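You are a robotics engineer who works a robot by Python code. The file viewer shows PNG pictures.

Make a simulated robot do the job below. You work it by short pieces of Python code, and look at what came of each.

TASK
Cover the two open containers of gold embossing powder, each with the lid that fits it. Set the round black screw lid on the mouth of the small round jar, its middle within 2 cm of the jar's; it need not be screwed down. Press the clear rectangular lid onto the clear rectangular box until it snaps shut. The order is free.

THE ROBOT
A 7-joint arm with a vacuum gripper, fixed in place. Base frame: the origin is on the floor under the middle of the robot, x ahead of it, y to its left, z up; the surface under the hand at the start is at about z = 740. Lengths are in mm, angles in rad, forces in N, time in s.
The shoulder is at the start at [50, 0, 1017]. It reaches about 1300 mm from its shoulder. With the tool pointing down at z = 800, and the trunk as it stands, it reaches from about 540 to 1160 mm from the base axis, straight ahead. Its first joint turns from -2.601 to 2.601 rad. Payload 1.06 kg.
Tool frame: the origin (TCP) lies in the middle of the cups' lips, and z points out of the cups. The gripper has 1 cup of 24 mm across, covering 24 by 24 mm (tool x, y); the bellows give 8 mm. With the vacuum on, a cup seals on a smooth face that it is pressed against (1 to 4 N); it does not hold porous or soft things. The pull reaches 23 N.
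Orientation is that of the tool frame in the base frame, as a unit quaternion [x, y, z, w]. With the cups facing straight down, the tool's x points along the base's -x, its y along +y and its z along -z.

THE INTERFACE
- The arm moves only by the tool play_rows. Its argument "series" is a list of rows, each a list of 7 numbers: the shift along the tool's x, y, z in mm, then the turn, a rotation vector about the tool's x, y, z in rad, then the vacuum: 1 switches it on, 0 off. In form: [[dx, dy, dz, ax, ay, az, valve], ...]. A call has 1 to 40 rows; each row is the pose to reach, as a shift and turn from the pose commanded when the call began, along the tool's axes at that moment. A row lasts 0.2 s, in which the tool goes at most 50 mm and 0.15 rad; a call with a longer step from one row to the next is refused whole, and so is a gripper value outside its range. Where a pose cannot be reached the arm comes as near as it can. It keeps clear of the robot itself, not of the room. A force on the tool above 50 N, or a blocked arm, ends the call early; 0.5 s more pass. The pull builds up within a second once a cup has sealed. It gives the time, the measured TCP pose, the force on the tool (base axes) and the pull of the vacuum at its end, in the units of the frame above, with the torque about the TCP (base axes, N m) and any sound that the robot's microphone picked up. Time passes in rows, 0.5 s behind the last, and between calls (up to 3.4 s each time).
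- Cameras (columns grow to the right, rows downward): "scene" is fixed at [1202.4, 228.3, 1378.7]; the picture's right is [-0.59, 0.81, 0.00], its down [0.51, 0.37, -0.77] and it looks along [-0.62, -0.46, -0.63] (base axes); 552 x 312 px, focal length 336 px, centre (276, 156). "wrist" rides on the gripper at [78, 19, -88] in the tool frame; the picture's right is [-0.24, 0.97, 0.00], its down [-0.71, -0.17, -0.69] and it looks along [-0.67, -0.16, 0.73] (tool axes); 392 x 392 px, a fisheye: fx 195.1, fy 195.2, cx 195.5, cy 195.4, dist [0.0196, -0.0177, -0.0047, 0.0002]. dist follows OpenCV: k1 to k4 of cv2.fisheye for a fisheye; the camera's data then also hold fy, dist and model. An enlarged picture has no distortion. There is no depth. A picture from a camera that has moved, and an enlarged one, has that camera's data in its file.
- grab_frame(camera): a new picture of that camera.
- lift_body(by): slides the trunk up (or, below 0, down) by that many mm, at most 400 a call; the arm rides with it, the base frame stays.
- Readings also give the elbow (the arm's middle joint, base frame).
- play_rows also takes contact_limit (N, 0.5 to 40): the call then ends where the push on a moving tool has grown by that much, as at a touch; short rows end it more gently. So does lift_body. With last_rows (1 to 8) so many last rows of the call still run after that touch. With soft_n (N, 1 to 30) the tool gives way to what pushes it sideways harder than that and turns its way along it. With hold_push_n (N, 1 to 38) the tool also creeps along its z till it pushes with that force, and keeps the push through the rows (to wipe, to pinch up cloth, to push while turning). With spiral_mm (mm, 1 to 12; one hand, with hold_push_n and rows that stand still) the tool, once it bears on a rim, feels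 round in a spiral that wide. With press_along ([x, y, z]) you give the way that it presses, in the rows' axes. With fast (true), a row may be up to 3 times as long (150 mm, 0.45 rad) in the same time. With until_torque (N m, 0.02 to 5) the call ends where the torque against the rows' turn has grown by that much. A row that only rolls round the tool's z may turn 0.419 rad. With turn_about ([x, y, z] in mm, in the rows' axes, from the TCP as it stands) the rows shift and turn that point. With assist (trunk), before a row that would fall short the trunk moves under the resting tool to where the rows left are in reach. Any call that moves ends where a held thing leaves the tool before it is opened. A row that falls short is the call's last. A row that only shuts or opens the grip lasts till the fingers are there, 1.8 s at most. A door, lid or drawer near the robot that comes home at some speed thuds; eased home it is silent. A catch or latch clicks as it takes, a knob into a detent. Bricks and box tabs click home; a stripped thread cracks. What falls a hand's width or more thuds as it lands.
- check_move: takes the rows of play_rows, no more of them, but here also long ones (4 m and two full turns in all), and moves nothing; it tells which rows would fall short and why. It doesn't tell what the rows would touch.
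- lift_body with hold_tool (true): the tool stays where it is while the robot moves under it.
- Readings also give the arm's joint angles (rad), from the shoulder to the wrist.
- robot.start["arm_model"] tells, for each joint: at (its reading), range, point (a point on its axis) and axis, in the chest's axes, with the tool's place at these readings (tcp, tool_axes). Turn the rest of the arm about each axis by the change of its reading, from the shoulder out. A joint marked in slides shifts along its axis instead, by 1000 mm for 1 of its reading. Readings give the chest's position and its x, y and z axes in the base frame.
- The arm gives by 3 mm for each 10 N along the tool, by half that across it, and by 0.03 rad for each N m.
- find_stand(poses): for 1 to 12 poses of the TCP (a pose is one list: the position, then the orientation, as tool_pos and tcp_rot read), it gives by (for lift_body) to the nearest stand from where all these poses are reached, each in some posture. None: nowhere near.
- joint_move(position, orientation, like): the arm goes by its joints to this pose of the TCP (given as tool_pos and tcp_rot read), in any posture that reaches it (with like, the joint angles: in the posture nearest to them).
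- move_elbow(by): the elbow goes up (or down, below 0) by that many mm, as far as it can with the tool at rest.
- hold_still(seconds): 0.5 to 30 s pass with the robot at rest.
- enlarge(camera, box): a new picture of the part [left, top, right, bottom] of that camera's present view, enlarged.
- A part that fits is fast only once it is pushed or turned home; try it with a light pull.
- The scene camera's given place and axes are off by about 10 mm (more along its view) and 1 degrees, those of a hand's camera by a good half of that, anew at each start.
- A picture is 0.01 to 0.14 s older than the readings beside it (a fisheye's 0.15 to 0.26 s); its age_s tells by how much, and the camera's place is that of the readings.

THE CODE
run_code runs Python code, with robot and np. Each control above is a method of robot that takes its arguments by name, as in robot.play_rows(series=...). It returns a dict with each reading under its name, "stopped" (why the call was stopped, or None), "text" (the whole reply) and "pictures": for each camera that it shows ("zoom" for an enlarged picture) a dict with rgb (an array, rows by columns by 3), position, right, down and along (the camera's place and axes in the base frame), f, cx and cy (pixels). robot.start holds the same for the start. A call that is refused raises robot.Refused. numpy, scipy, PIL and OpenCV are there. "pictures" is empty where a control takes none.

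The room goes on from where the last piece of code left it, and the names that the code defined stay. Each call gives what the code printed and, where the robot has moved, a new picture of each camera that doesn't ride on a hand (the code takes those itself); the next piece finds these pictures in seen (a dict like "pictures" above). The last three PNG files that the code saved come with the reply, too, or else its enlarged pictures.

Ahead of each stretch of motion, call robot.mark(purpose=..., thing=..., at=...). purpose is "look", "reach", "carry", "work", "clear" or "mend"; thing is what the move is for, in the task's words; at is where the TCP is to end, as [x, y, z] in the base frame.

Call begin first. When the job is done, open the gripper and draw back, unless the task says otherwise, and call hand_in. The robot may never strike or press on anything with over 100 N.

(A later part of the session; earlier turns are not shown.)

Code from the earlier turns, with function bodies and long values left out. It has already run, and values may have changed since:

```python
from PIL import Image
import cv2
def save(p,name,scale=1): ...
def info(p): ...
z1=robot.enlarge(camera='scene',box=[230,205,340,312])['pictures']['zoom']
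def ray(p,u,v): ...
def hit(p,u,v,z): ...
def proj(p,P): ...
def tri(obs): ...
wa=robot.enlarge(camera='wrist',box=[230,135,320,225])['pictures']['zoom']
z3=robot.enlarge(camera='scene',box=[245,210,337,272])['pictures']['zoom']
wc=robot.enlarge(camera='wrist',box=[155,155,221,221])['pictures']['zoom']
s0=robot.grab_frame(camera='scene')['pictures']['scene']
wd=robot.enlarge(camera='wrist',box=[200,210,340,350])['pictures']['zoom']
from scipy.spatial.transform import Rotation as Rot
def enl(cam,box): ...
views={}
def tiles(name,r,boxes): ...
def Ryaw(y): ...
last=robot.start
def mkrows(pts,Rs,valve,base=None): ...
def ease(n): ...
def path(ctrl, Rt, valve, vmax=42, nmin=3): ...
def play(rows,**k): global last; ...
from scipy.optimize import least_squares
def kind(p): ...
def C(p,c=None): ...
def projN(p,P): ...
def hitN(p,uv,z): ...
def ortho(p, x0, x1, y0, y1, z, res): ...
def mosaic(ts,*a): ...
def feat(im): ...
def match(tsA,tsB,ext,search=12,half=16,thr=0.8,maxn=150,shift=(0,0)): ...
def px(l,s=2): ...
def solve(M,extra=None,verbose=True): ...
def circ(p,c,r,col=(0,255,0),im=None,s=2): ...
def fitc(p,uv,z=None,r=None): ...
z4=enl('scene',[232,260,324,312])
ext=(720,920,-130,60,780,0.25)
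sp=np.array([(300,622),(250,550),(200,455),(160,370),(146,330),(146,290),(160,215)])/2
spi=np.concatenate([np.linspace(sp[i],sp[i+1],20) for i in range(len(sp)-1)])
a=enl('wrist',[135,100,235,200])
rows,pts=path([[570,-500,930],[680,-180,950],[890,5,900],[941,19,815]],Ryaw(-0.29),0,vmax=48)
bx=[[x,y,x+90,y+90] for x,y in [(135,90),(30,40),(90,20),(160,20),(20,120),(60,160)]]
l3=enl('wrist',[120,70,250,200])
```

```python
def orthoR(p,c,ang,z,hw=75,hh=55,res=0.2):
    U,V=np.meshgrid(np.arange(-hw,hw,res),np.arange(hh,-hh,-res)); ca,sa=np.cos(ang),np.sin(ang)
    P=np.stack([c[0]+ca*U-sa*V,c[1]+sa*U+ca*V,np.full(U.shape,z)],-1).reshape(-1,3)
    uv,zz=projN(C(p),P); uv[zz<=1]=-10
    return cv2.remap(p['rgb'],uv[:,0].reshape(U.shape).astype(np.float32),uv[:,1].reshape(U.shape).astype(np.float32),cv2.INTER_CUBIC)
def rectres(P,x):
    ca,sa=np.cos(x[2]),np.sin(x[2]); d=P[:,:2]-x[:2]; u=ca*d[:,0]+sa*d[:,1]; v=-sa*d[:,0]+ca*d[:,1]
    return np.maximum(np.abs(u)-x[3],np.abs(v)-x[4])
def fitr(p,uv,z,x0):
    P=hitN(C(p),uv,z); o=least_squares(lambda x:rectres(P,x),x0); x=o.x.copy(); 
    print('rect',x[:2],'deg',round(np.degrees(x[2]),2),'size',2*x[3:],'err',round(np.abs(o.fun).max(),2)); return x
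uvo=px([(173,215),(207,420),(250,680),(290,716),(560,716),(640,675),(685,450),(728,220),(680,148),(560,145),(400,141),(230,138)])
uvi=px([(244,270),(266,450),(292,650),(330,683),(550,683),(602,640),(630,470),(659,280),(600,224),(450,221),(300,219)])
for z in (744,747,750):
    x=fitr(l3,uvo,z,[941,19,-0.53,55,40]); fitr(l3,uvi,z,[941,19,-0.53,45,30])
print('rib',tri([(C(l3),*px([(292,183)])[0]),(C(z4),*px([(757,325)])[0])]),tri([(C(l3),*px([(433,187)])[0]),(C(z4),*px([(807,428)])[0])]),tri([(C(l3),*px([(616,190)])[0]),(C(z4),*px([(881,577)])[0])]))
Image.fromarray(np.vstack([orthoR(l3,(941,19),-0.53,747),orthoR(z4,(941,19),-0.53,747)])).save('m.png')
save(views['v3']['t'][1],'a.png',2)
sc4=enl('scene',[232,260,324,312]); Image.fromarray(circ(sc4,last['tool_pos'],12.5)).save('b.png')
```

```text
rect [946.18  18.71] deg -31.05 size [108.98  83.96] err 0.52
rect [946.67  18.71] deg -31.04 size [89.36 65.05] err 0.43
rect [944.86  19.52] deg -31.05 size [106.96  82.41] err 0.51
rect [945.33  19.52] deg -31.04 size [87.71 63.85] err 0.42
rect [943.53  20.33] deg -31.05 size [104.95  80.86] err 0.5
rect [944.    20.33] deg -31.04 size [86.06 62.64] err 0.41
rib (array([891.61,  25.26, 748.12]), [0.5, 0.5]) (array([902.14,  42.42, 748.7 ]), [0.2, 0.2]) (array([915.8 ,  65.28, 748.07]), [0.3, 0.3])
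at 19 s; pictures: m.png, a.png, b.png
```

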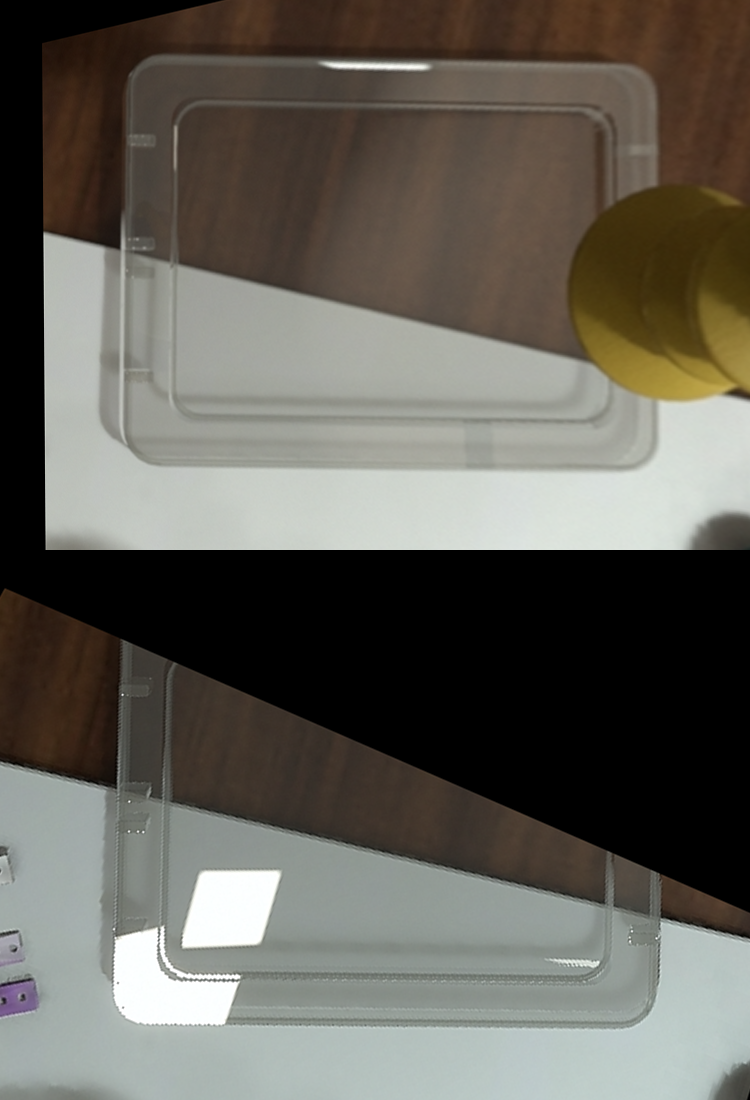

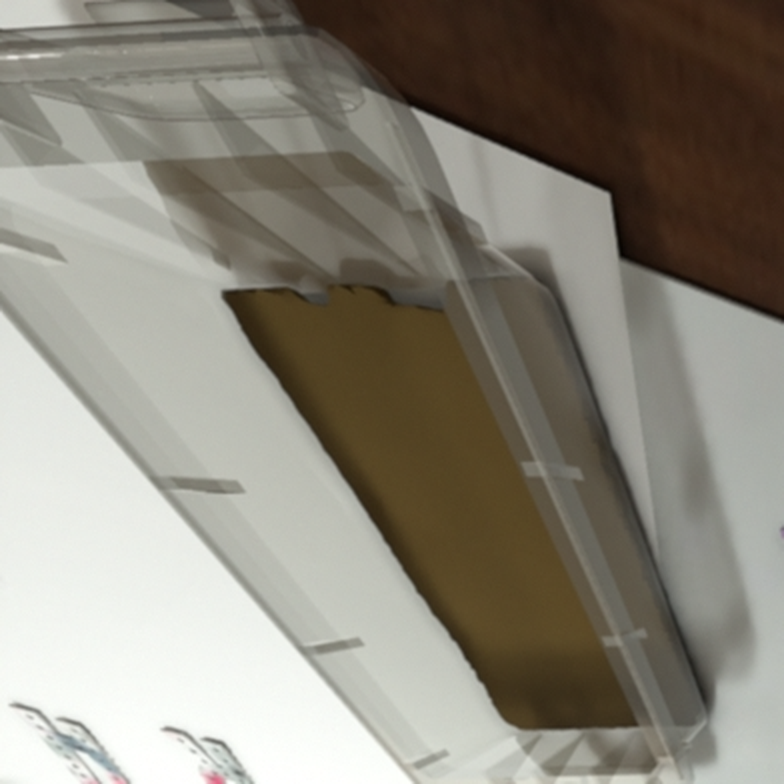

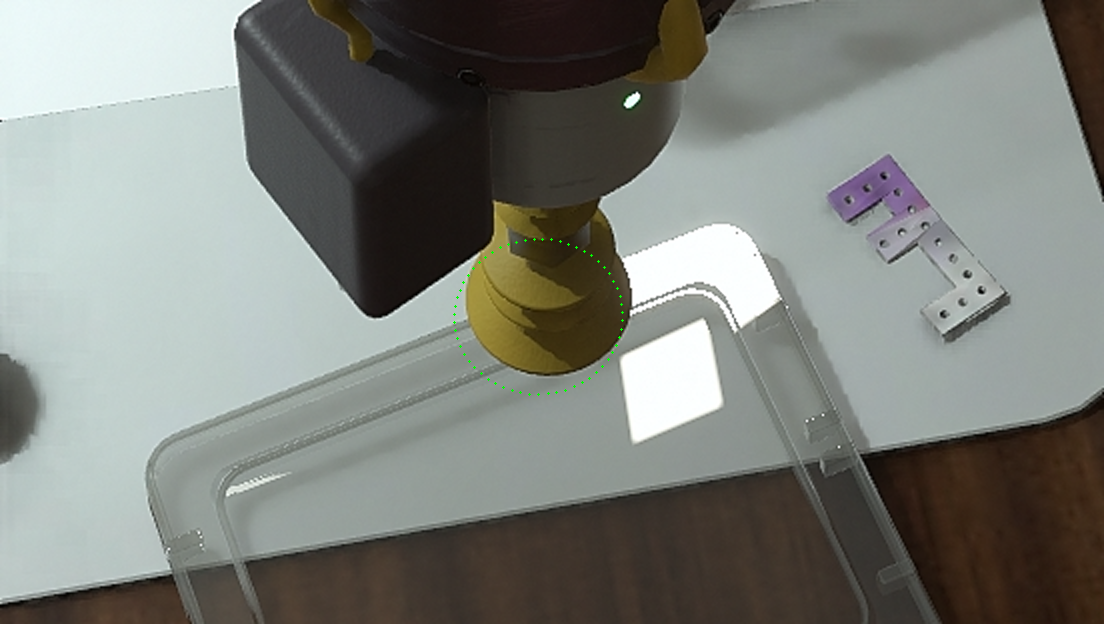

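```python
def tool_of(p):
    r=C(wc); M0=np.array([r['right'],r['down'],r['along']]).T
    q=C(p); M1=np.array([q['right'],q['down'],q['along']]).T
    return q['position']+M1@M0.T@(np.array(robot.start['tool_pos'])-r['position']), Rot.from_matrix(M1@M0.T)*Rot.from_quat(robot.start['tcp_rot'])
for k,v in views.items(): 
    t,R=tool_of(v['t'][0]); print(k,t-v['pos'],np.degrees((R*Rot.from_quat(v['rot']).inv()).as_rotvec()))
t,_=tool_of(l3); d=np.array([945.0,19.5])-t[:2]; print(d)
p0=np.array(last['tool_pos']); Rn=Rot.from_quat(last['tcp_rot'])
g=p0[:2]+d
robot.mark(purpose='reach',thing='clear rectangular lid',at=[float(g[0]),float(g[1]),746])
rows,pts=path([[*g,790],[*g,757]],Rn,0,vmax=25); play(rows)
l4=enl('wrist',[95,75,295,275]); save(l4,'a.png',2)
play([[0,0,z,0,0,0,1] for z in np.arange(2,19,2.0)],contact_limit=3)
l5=enl('wrist',[95,80,295,280]); save(l5,'b.png',2)
```

```text
v0 [ 0. -0. -0.] [0. 0. 0.]
v1 [ 0.95 -0.85 -1.31] [-0.05 -0.01 -0.1 ]
v2 [-1.42  0.97 -2.04] [ 0.03 -0.1  -0.1 ]
v3 [-1.16 -1.08 -0.  ] [ 0.1  -0.2   0.02]
[3.56 1.08]
clock: 20.2
tool_pos: [944.9, 21.2, 756.0]
tcp_rot: [0.145, 0.989, -0.003, 0.0]
force: [0.8, 0.2, 0.8]
moment: [-0.01, -0.02, 0.01]
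pull: 0.0
joint angles: [-0.024, 1.497, 0.201, 0.216, -0.003, -1.496, 0.314]
elbow: [844.2, 18.6, 959.0]
joints allow a turn about the tool's z of: [2.618, -3.316]
trunk travel left (down, up): [-512.0, 198.0]
chest position: [0.9, -0.9, 1017.4]
chest axes: [[1.0, 0.0, 0.0], [0.0, 1.0, 0.0], [0.0, 0.0, 1.0]]
clock: 22.1
tool_pos: [943.5, 20.8, 747.4]
tcp_rot: [0.145, 0.989, -0.003, 0.0]
force: [0.3, -0.4, 0.8]
moment: [-0.03, 0.01, 0.02]
pull: 22.4
joint angles: [-0.024, 1.485, 0.201, 0.216, -0.003, -1.485, 0.314]
elbow: [841.2, 16.7, 947.8]
joints allow a turn about the tool's z of: [2.618, -3.316]
trunk travel left (down, up): [-512.0, 198.0]
chest position: [0.9, -0.9, 1017.4]
chest axes: [[1.0, 0.0, 0.0], [0.0, 1.0, 0.0], [0.0, 0.0, 1.0]]
stopped in row 7: the force on the tool changed by as much as was asked; the commanded pose now lies on the row's line, as far along as the tool got
at 22 s; pictures: scene, a.png, b.png
```

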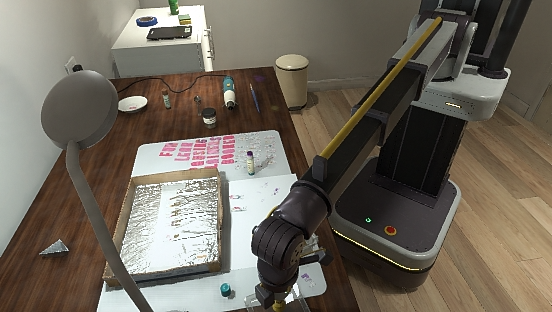

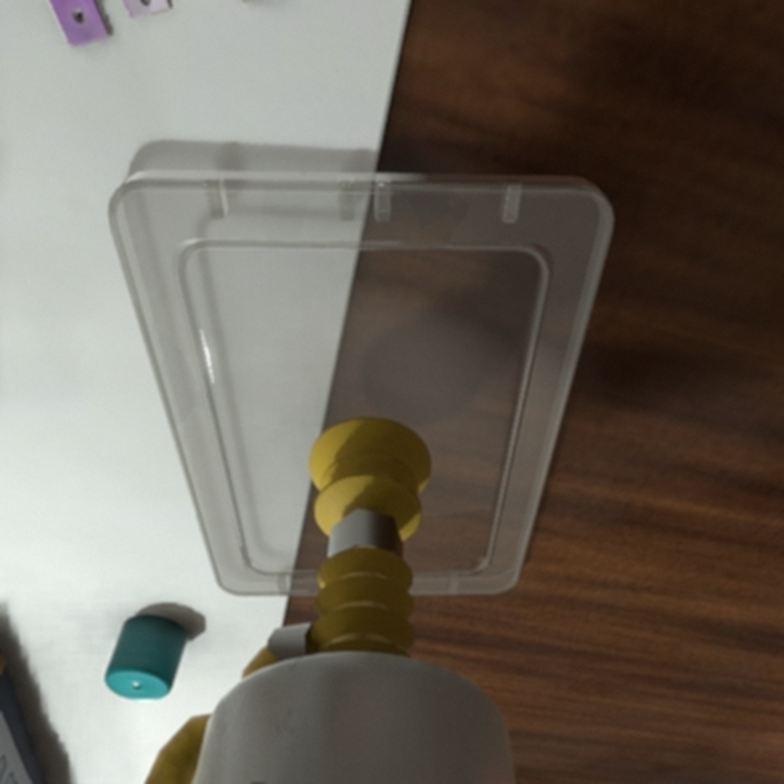

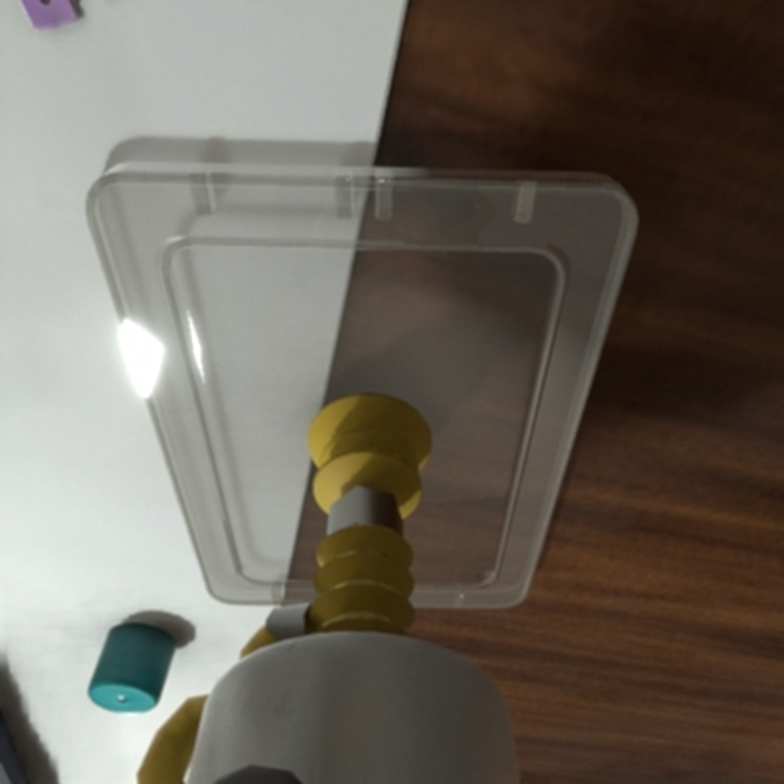

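```python
t5,R5=tool_of(l5); print(t5)
uvo5=px([(88,225),(160,445),(208,590),(240,604),(495,608),(530,585),(582,410),(634,240),(580,173),(450,171),(300,168),(140,165)])
uvi5=px([(166,285),(200,420),(238,565),(265,582),(470,585),(497,565),(532,420),(564,280),(520,248),(400,245),(220,241)])
for z in (744,746,748): fitr(l5,uvo5,z,[944,19,-0.53,55,40]); fitr(l5,uvi5,z,[944,19,-0.53,45,30])
print('l4',tool_of(l4)[0])
uvi4=px([(183,280),(212,420),(243,555),(265,573),(465,573),(489,555),(520,410),(547,280),(500,246),(400,245),(230,242)])
for z in (744,746,748): fitr(l4,uvi4,z,[944,19,-0.53,45,30])
def drawrect(im,hw,hh,a,b,res=0.2,col=(0,255,0),off=(0,0)):
    for u in np.arange(-a,a,2):
        for v in(-b,b): cv2.circle(im,(int(round((u+off[0]+hw)/res)),int(round((hh-v-off[1])/res))),0,col,-1)
    for v in np.arange(-b,b,2):
        for u in(-a,a): cv2.circle(im,(int(round((u+off[0]+hw)/res)),int(round((hh-v-off[1])/res))),0,col,-1)
    return im
ims=[drawrect(orthoR(p,(817,-41),np.radians(-28),780),75,55,53,40) for p in (z3,wa,views['v3']['t'][1],views['v3']['t'][4])]
Image.fromarray(np.vstack([np.hstack(ims[:2]),np.hstack(ims[2:])])).save('m.png')
```

```text
[941.9  20.9 747.2]
rect [946.15  17.29] deg -31.25 size [112.64  85.58] err 0.3
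rect [946.57  17.04] deg -31.38 size [90.99 66.23] err 0.32
rect [944.65  18.3 ] deg -31.25 size [110.27  83.78] err 0.3
rect [945.06  18.05] deg -31.38 size [89.07 64.83] err 0.32
rect [943.15  19.31] deg -31.25 size [107.89  81.97] err 0.29
rect [943.55  19.07] deg -31.38 size [87.15 63.44] err 0.31
l4 [943.17  21.05 757.2 ]
rect [947.21  16.87] deg -31.31 size [90.89 66.24] err 0.61
rect [945.85  17.8 ] deg -31.31 size [89.15 64.98] err 0.6
rect [944.49  18.73] deg -31.31 size [87.42 63.71] err 0.59
at 22 s; pictures: m.png
```

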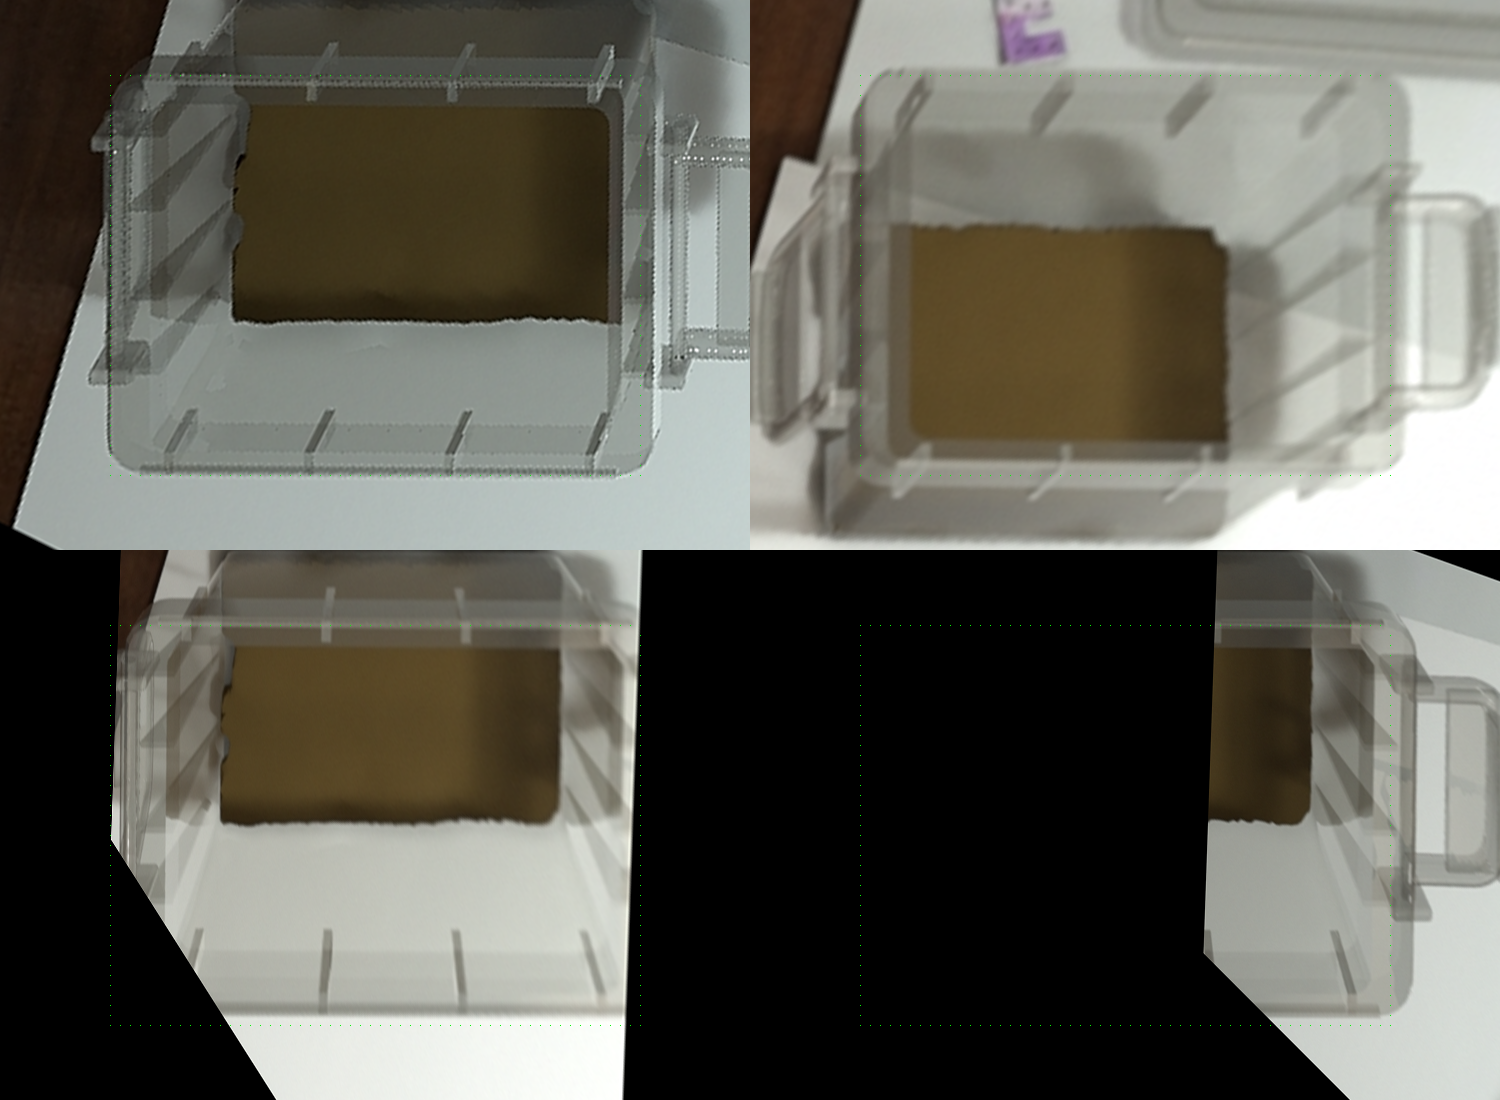

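```python
robot.mark(purpose='carry',thing='clear rectangular lid',at=[817.3,-39.6,782])
p0=np.array(last['tool_pos'])
Rt=Ryaw(-0.291+np.radians(2.9))
rows,pts=path([[p0[0],p0[1],820],[p0[0]-10,p0[1]-5,840],[825,-36,835],[817.8,-39.6,800]],Rt,1,vmax=28)
print(pts)
vv=(pts[:,:2]-[819,-41.5])@np.array([np.sin(np.radians(28.4)),np.cos(np.radians(28.4))])
assert all((v>95) or (z>=799) for v,z in zip(vv,pts[:,2]))
play(rows)
l6=enl('wrist',[95,80,295,280]); save(l6,'a.png',2)
sc6=enl('scene',[245,210,337,272]); save(sc6,'b.png',2)
save(robot.grab_frame(camera='wrist')['pictures']['wrist'],'w.png',2)
print(tool_of(l6)[0])
```

```text
[[943.49  20.8  750.88]
 [943.31  20.71 761.06]
 [942.17  20.15 777.21]
 [937.32  17.8  797.56]
 [923.32  11.06 816.21]
 [901.29   0.48 825.68]
 [877.59 -10.88 827.6 ]
 [855.58 -21.44 824.87]
 [837.31 -30.19 819.  ]
 [824.64 -36.28 811.05]
 [818.84 -39.09 803.27]
 [817.8  -39.6  800.  ]]
clock: 24.9
tool_pos: [818.9, -40.6, 799.9]
tcp_rot: [0.118, 0.993, 0.0, 0.003]
force: [0.6, 0.6, 0.1]
moment: [0.0, -0.02, 0.0]
pull: 22.9
joint angles: [0.052, 1.541, 0.138, 0.152, 0.002, -1.536, 0.185]
elbow: [720.7, -34.0, 996.9]
joints allow a turn about the tool's z of: [2.793, -3.142]
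trunk travel left (down, up): [-512.0, 198.0]
chest position: [0.9, -0.8, 1017.4]
chest axes: [[1.0, 0.0, 0.0], [0.0, 1.0, -0.0001], [0.0, 0.0001, 1.0]]
[817.9  -40.21 799.95]
at 25 s; pictures: scene, a.png, b.png, w.png
```

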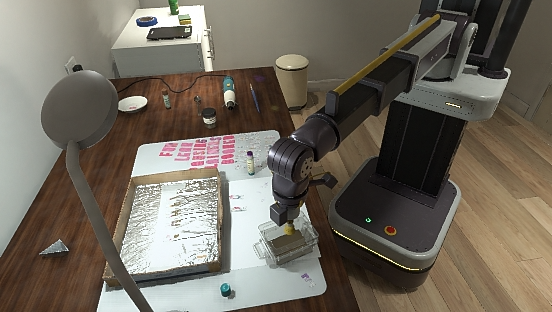

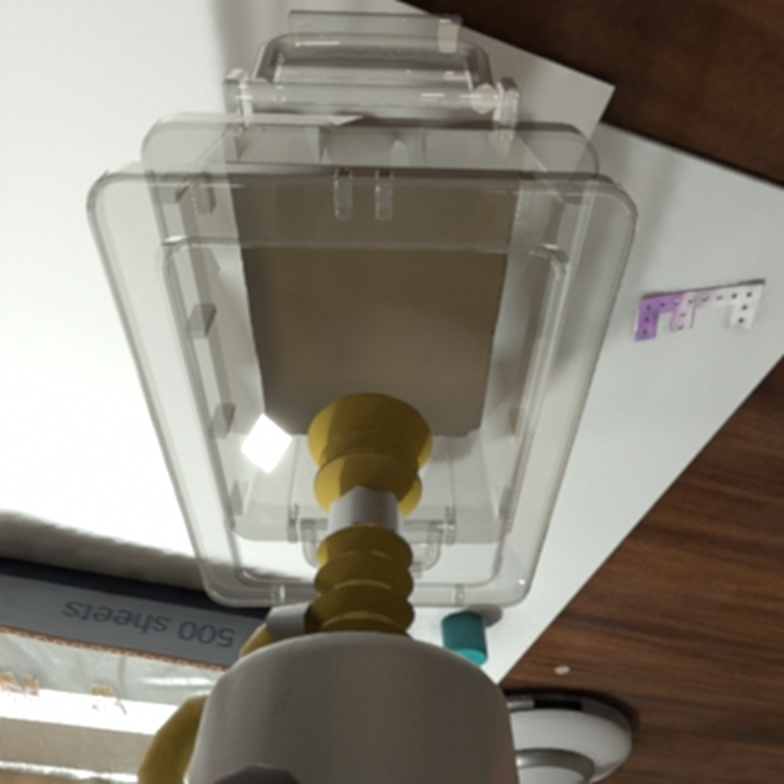

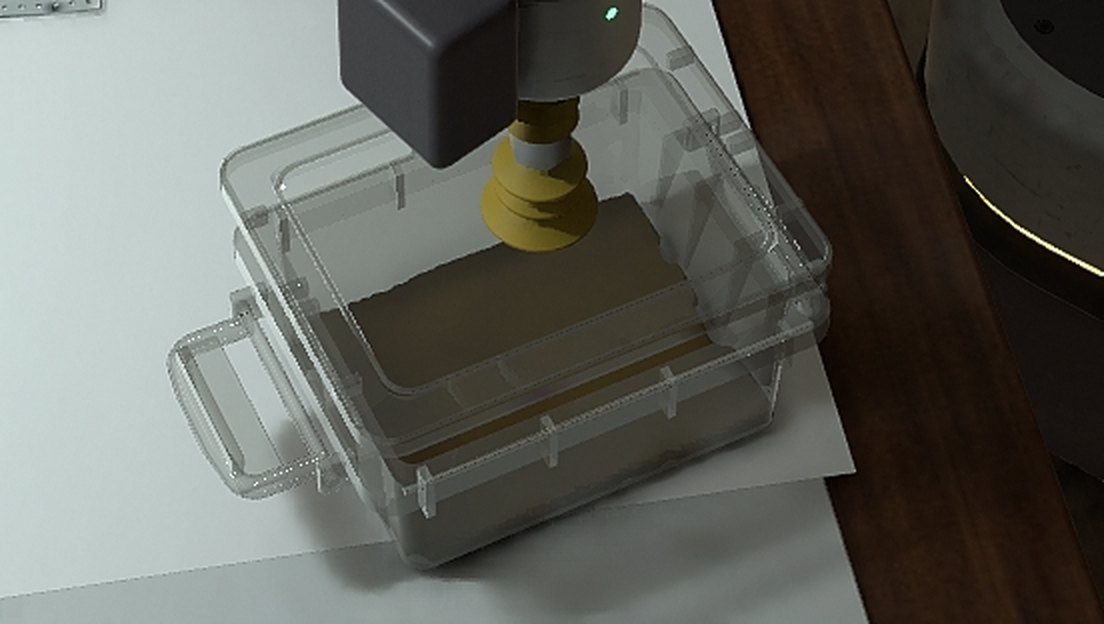

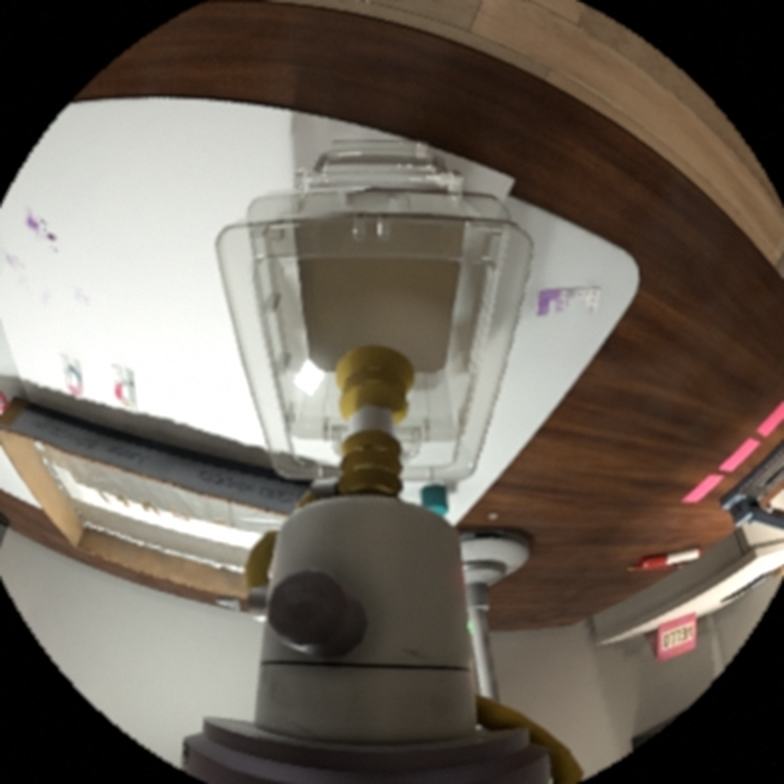

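```python
q6=[enl('wrist',b) for b in ([100,80,190,170],[185,80,275,170],[110,160,200,250],[180,160,270,250])]
def mosR(ts,c,ang,z,hw=70,hh=50,res=0.125):
    out=None
    for p in ts:
        im=orthoR(p,c,ang,z,hw,hh,res).astype(np.float32); pm=dict(p); pm['rgb']=np.full_like(p['rgb'],255); m=cv2.erode((orthoR(pm,c,ang,z,hw,hh,res)[...,0]>250).astype(np.uint8),np.ones((5,5)))>0
        if out is None: out=np.zeros_like(im); done=np.zeros(m.shape,bool)
        m&=~done; out[m]=im[m]; done|=m
    return out.astype(np.uint8)
def grid(im,a,b,hw=70,hh=50,res=0.125):
    im=im.copy()
    for u in np.arange(-a,a,3):
        for v in(-b,0,b): cv2.circle(im,(int(round((u+hw)/res)),int(round((hh-v)/res))),1,(255,0,0),-1)
    for v in np.arange(-b,b,3):
        for u in(-a,0,a): cv2.circle(im,(int(round((u+hw)/res)),int(round((hh-v)/res))),1,(255,0,0),-1)
    return im
t6,R6=tool_of(l6)
xl=fitr(l6,uvo5,t6[2],[819,-41,-0.5,55,40]); xi=fitr(l6,uvi5,t6[2],[819,-41,-0.5,45,30])
c=(xl[:2]+xi[:2])/2; ang=(xl[2]+xi[2])/2
Image.fromarray(grid(mosR(q6+[l6],c,ang,779),54,40)).save('a.png')
Image.fromarray(grid(mosR(q6+[l6],c,ang,t6[2]),54,40)).save('b.png')
Image.fromarray(np.vstack([grid(mosR([sc6],c,ang,t6[2]),54,40),grid(mosR([z3],c,ang,779),54,40)])).save('m.png')
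```

```text
rect [819.99 -42.09] deg -28.33 size [109.16  82.68] err 0.42
rect [820.36 -42.32] deg -28.45 size [88.18 63.98] err 0.32
at 25 s; pictures: a.png, b.png, m.png
```

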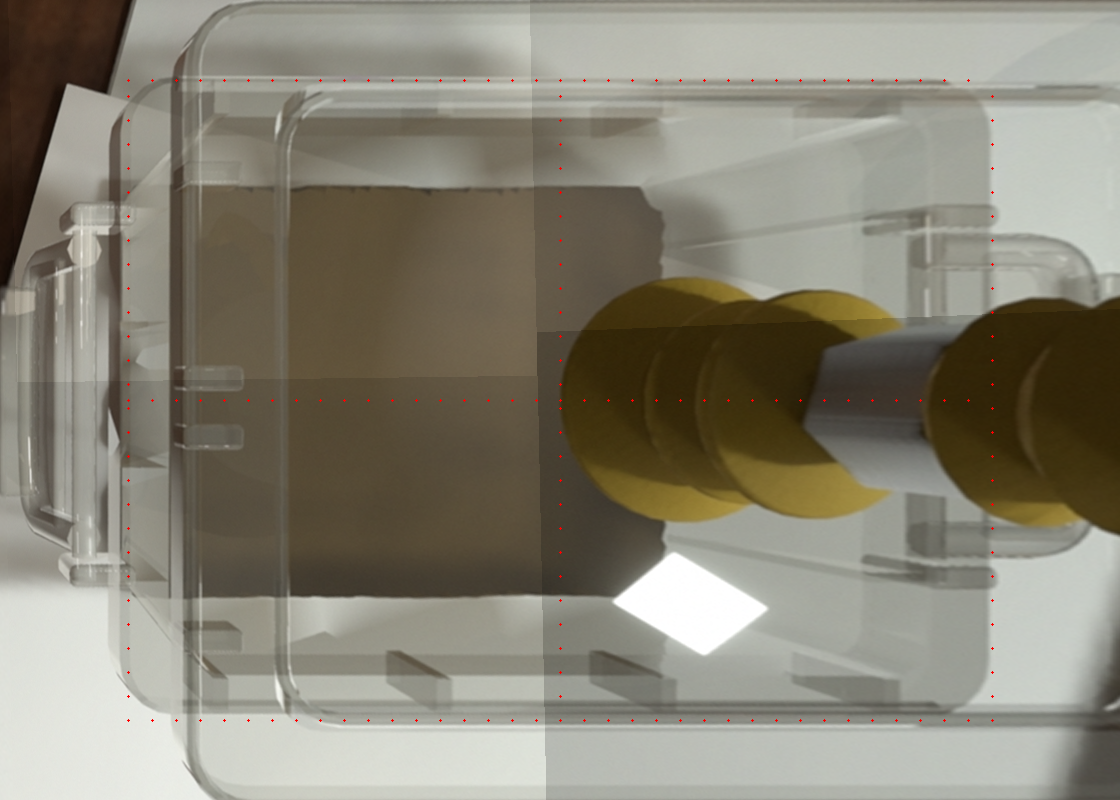

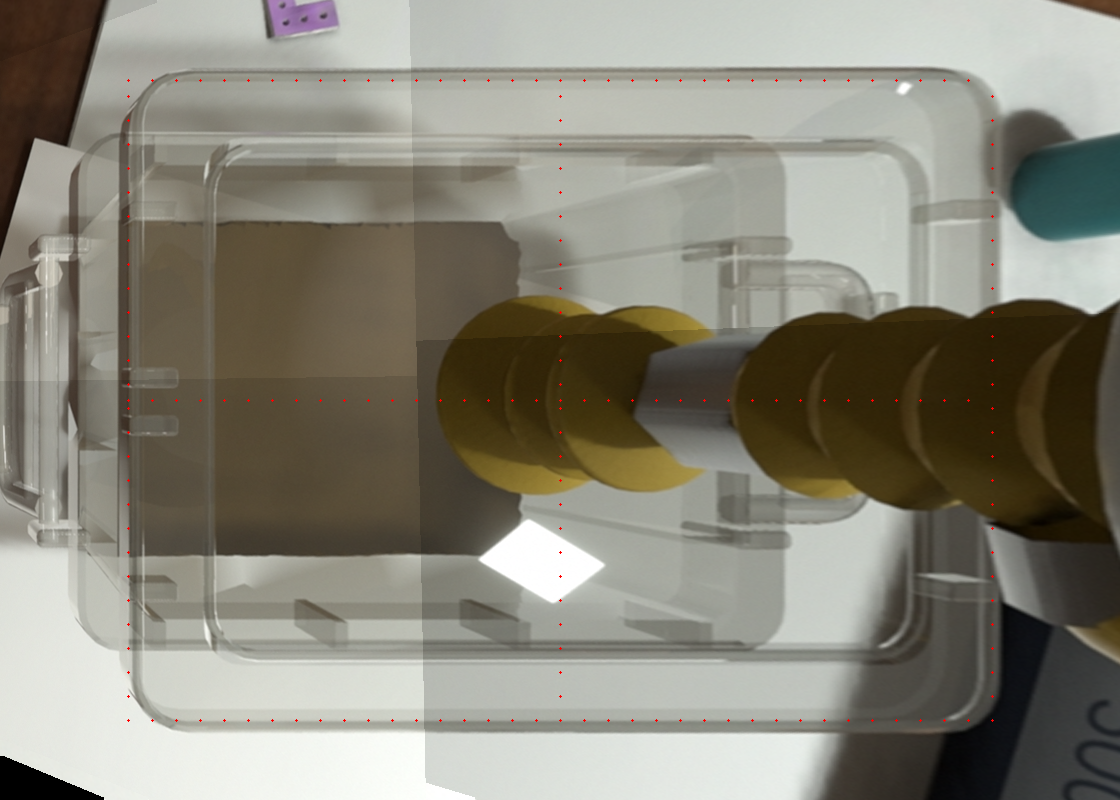

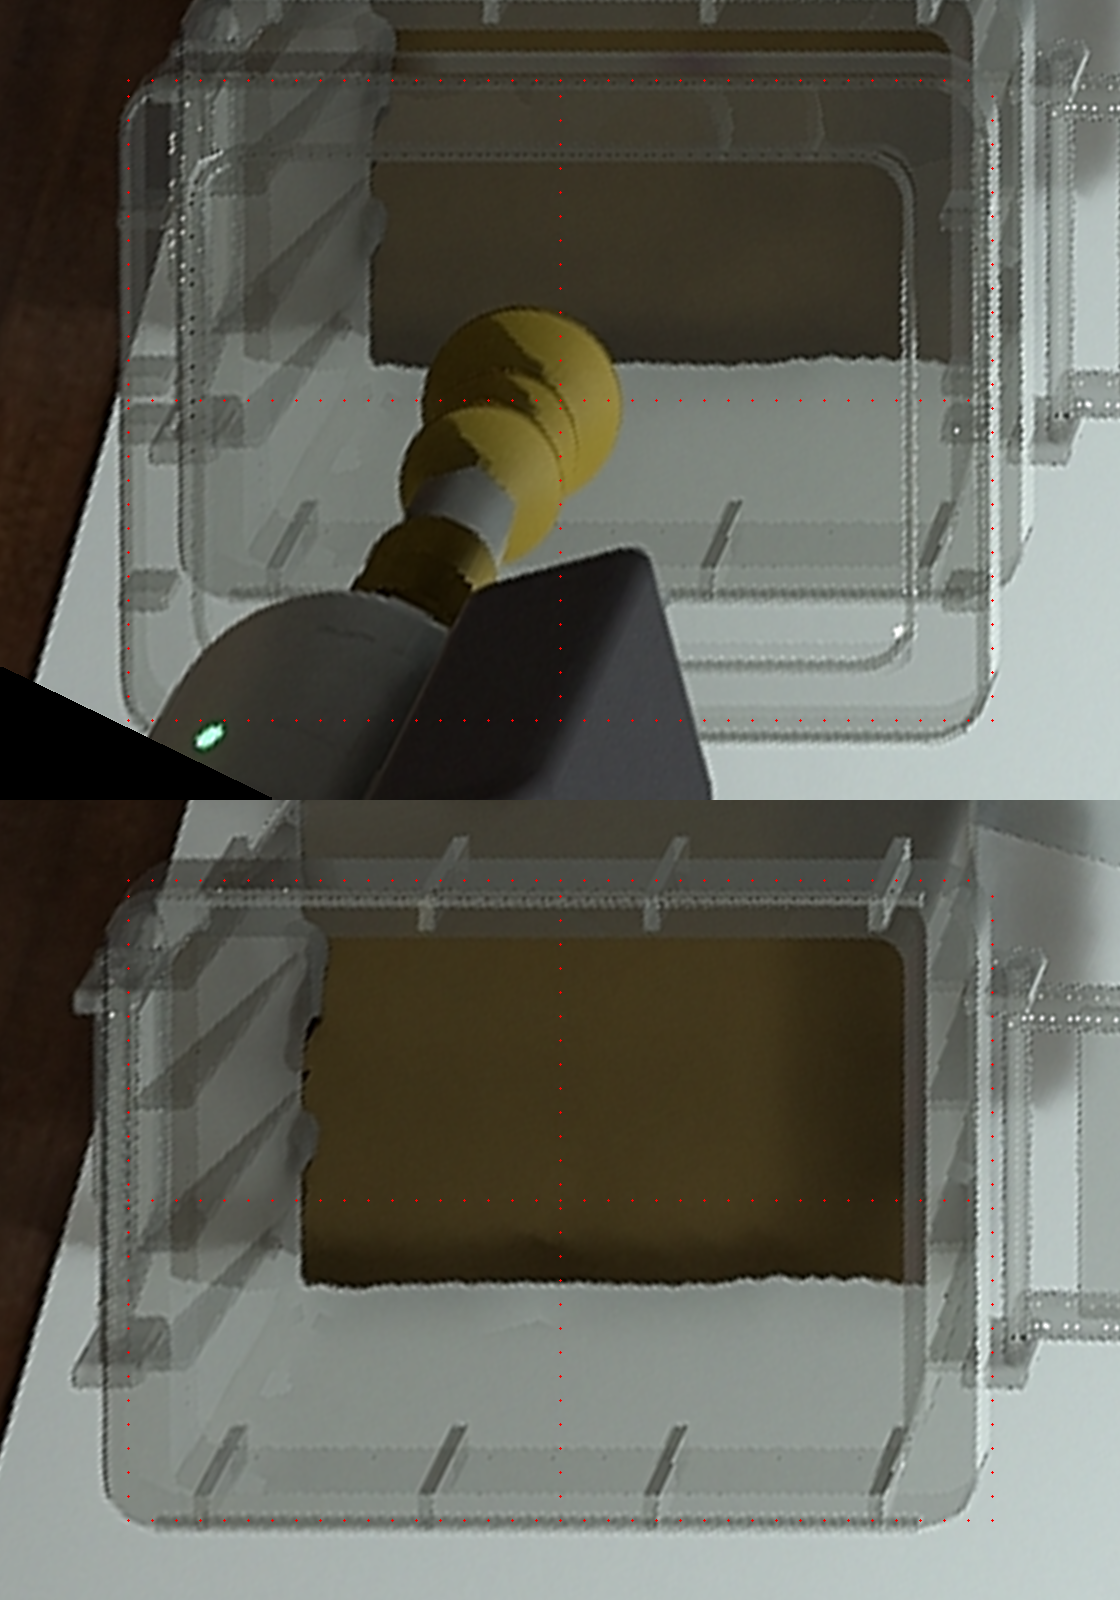

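```python
ca,sa=np.cos(ang),np.sin(ang); du,dv=-1.6,0.3
d=np.array([ca*du-sa*dv,sa*du+ca*dv]); p0=np.array(last['tool_pos'])
zs=[797,793,790]+list(np.arange(788,774,-1.5))
pts=[[*(p0[:2]+d*min(1,(i+1)/2)),z] for i,z in enumerate(zs)]
play(mkrows(pts,[Rot.from_quat(last['tcp_rot'])]*len(pts),1),contact_limit=3)
def look():
    global l7,q7,sc7,t7
    l7=enl('wrist',[95,80,295,280]); q7=[enl('wrist',b) for b in ([100,80,190,170],[185,80,275,170],[110,160,200,250],[180,160,270,250])]
    sc7=enl('scene',[245,210,337,272]); save(sc7,'b.png',2); save(l7,'w.png',2)
    t7,_=tool_of(l7); print(t7)
    xl=fitr(l7,uvo5,t7[2],[819,-41,-0.5,55,40]); xi=fitr(l7,uvi5,t7[2],[819,-41,-0.5,45,30])
    c=(xl[:2]+xi[:2])/2; ang=(xl[2]+xi[2])/2
    Image.fromarray(grid(mosR(q7+[l7],c,ang,779),54,40)).save('a.png')
look()
```

```text
clock: 26.6
tool_pos: [816.8, -39.0, 787.5]
tcp_rot: [0.119, 0.993, 0.001, 0.002]
force: [0.7, -0.5, -0.8]
moment: [0.02, 0.0, 0.01]
pull: 23.2
joint angles: [0.051, 1.524, 0.136, 0.152, 0.002, -1.52, 0.187]
elbow: [717.6, -34.3, 988.7]
joints allow a turn about the tool's z of: [2.793, -3.142]
trunk travel left (down, up): [-512.0, 198.0]
chest position: [0.9, -0.9, 1017.4]
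chest axes: [[1.0, 0.0, 0.0], [0.0, 1.0, 0.0], [0.0, 0.0, 1.0]]
heard: snap
stopped in row 6: the force on the tool changed by as much as was asked; the commanded pose now lies on the row's line, as far along as the tool got
[814.63 -40.22 786.5 ]
rect [816.71 -42.08] deg -28.38 size [109.1   82.67] err 0.43
rect [817.08 -42.32] deg -28.5 size [88.12 63.98] err 0.33
at 27 s; pictures: scene, b.png, w.png, a.png
```

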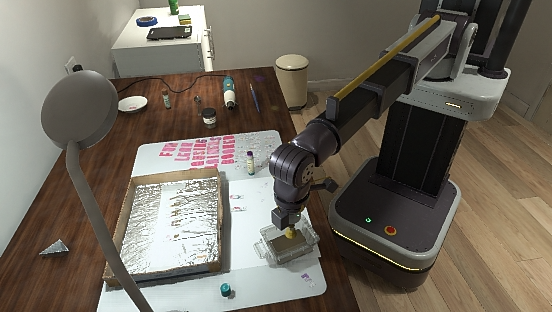

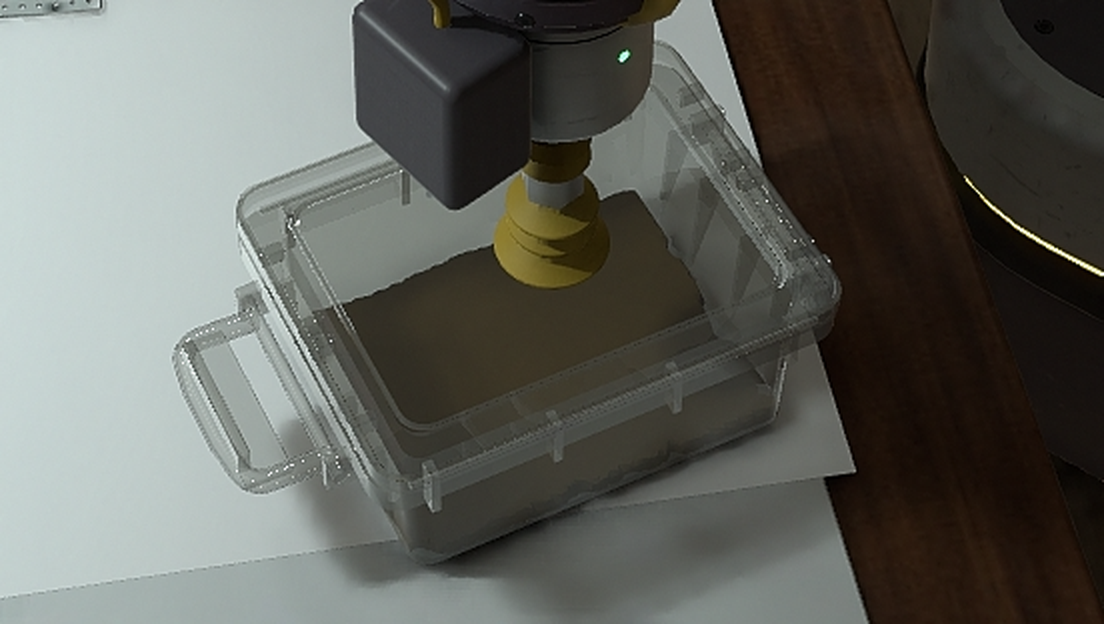

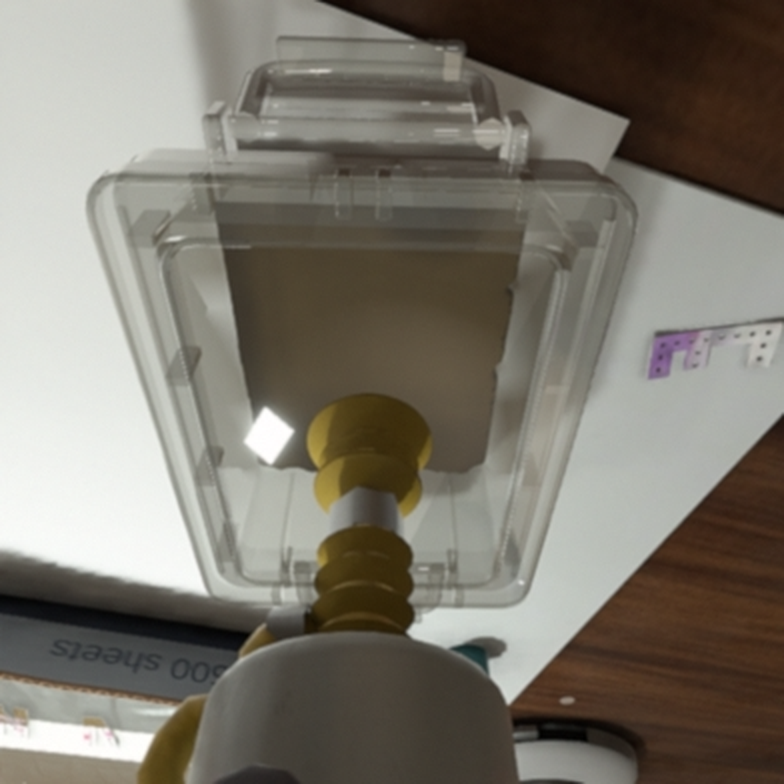

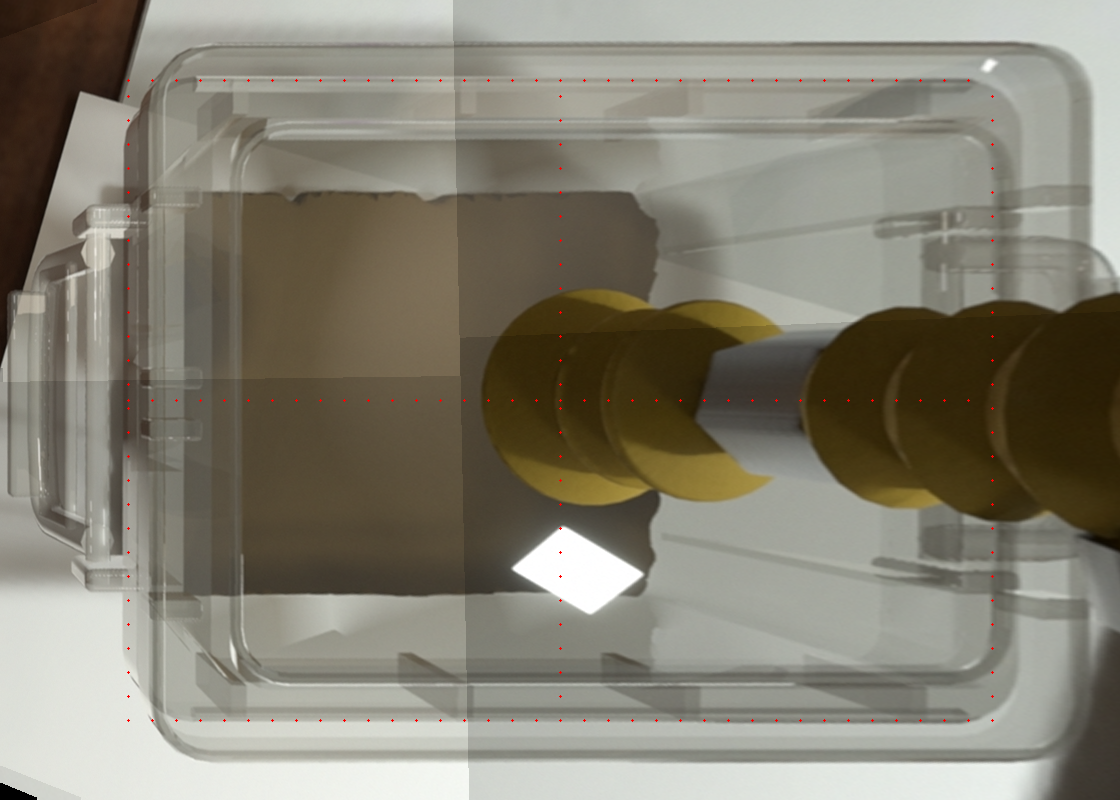

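```python
robot.mark(purpose='work',thing='clear rectangular lid',at=[816.5,-39.5,783])
sc7a=sc7
play([[0,0,0,0,0,0,1]]*5,hold_push_n=15)
look(); sc_press=sc7
```

```text
clock: 27.9
tool_pos: [814.8, -39.2, 783.9]
tcp_rot: [0.119, 0.993, 0.0, 0.003]
force: [0.2, 0.3, 6.0]
mean force: [0.99, -0.38, 10.06]
moment: [0.01, 0.07, 0.01]
pull: 23.1
joint angles: [0.051, 1.518, 0.136, 0.152, 0.0, -1.513, 0.187]
elbow: [716.6, -32.5, 982.4]
joints allow a turn about the tool's z of: [2.793, -3.142]
trunk travel left (down, up): [-512.0, 198.0]
chest position: [-0.8, 0.9, 1017.4]
chest axes: [[1.0, 0.0, 0.0009], [0.0, 1.0, -0.0001], [-0.0009, 0.0001, 1.0]]
[815.46 -39.26 782.8 ]
rect [817.54 -41.12] deg -28.36 size [109.1   82.67] err 0.45
rect [817.91 -41.36] deg -28.47 size [88.12 63.98] err 0.34
at 30 s; pictures: scene, b.png, w.png, a.png
```

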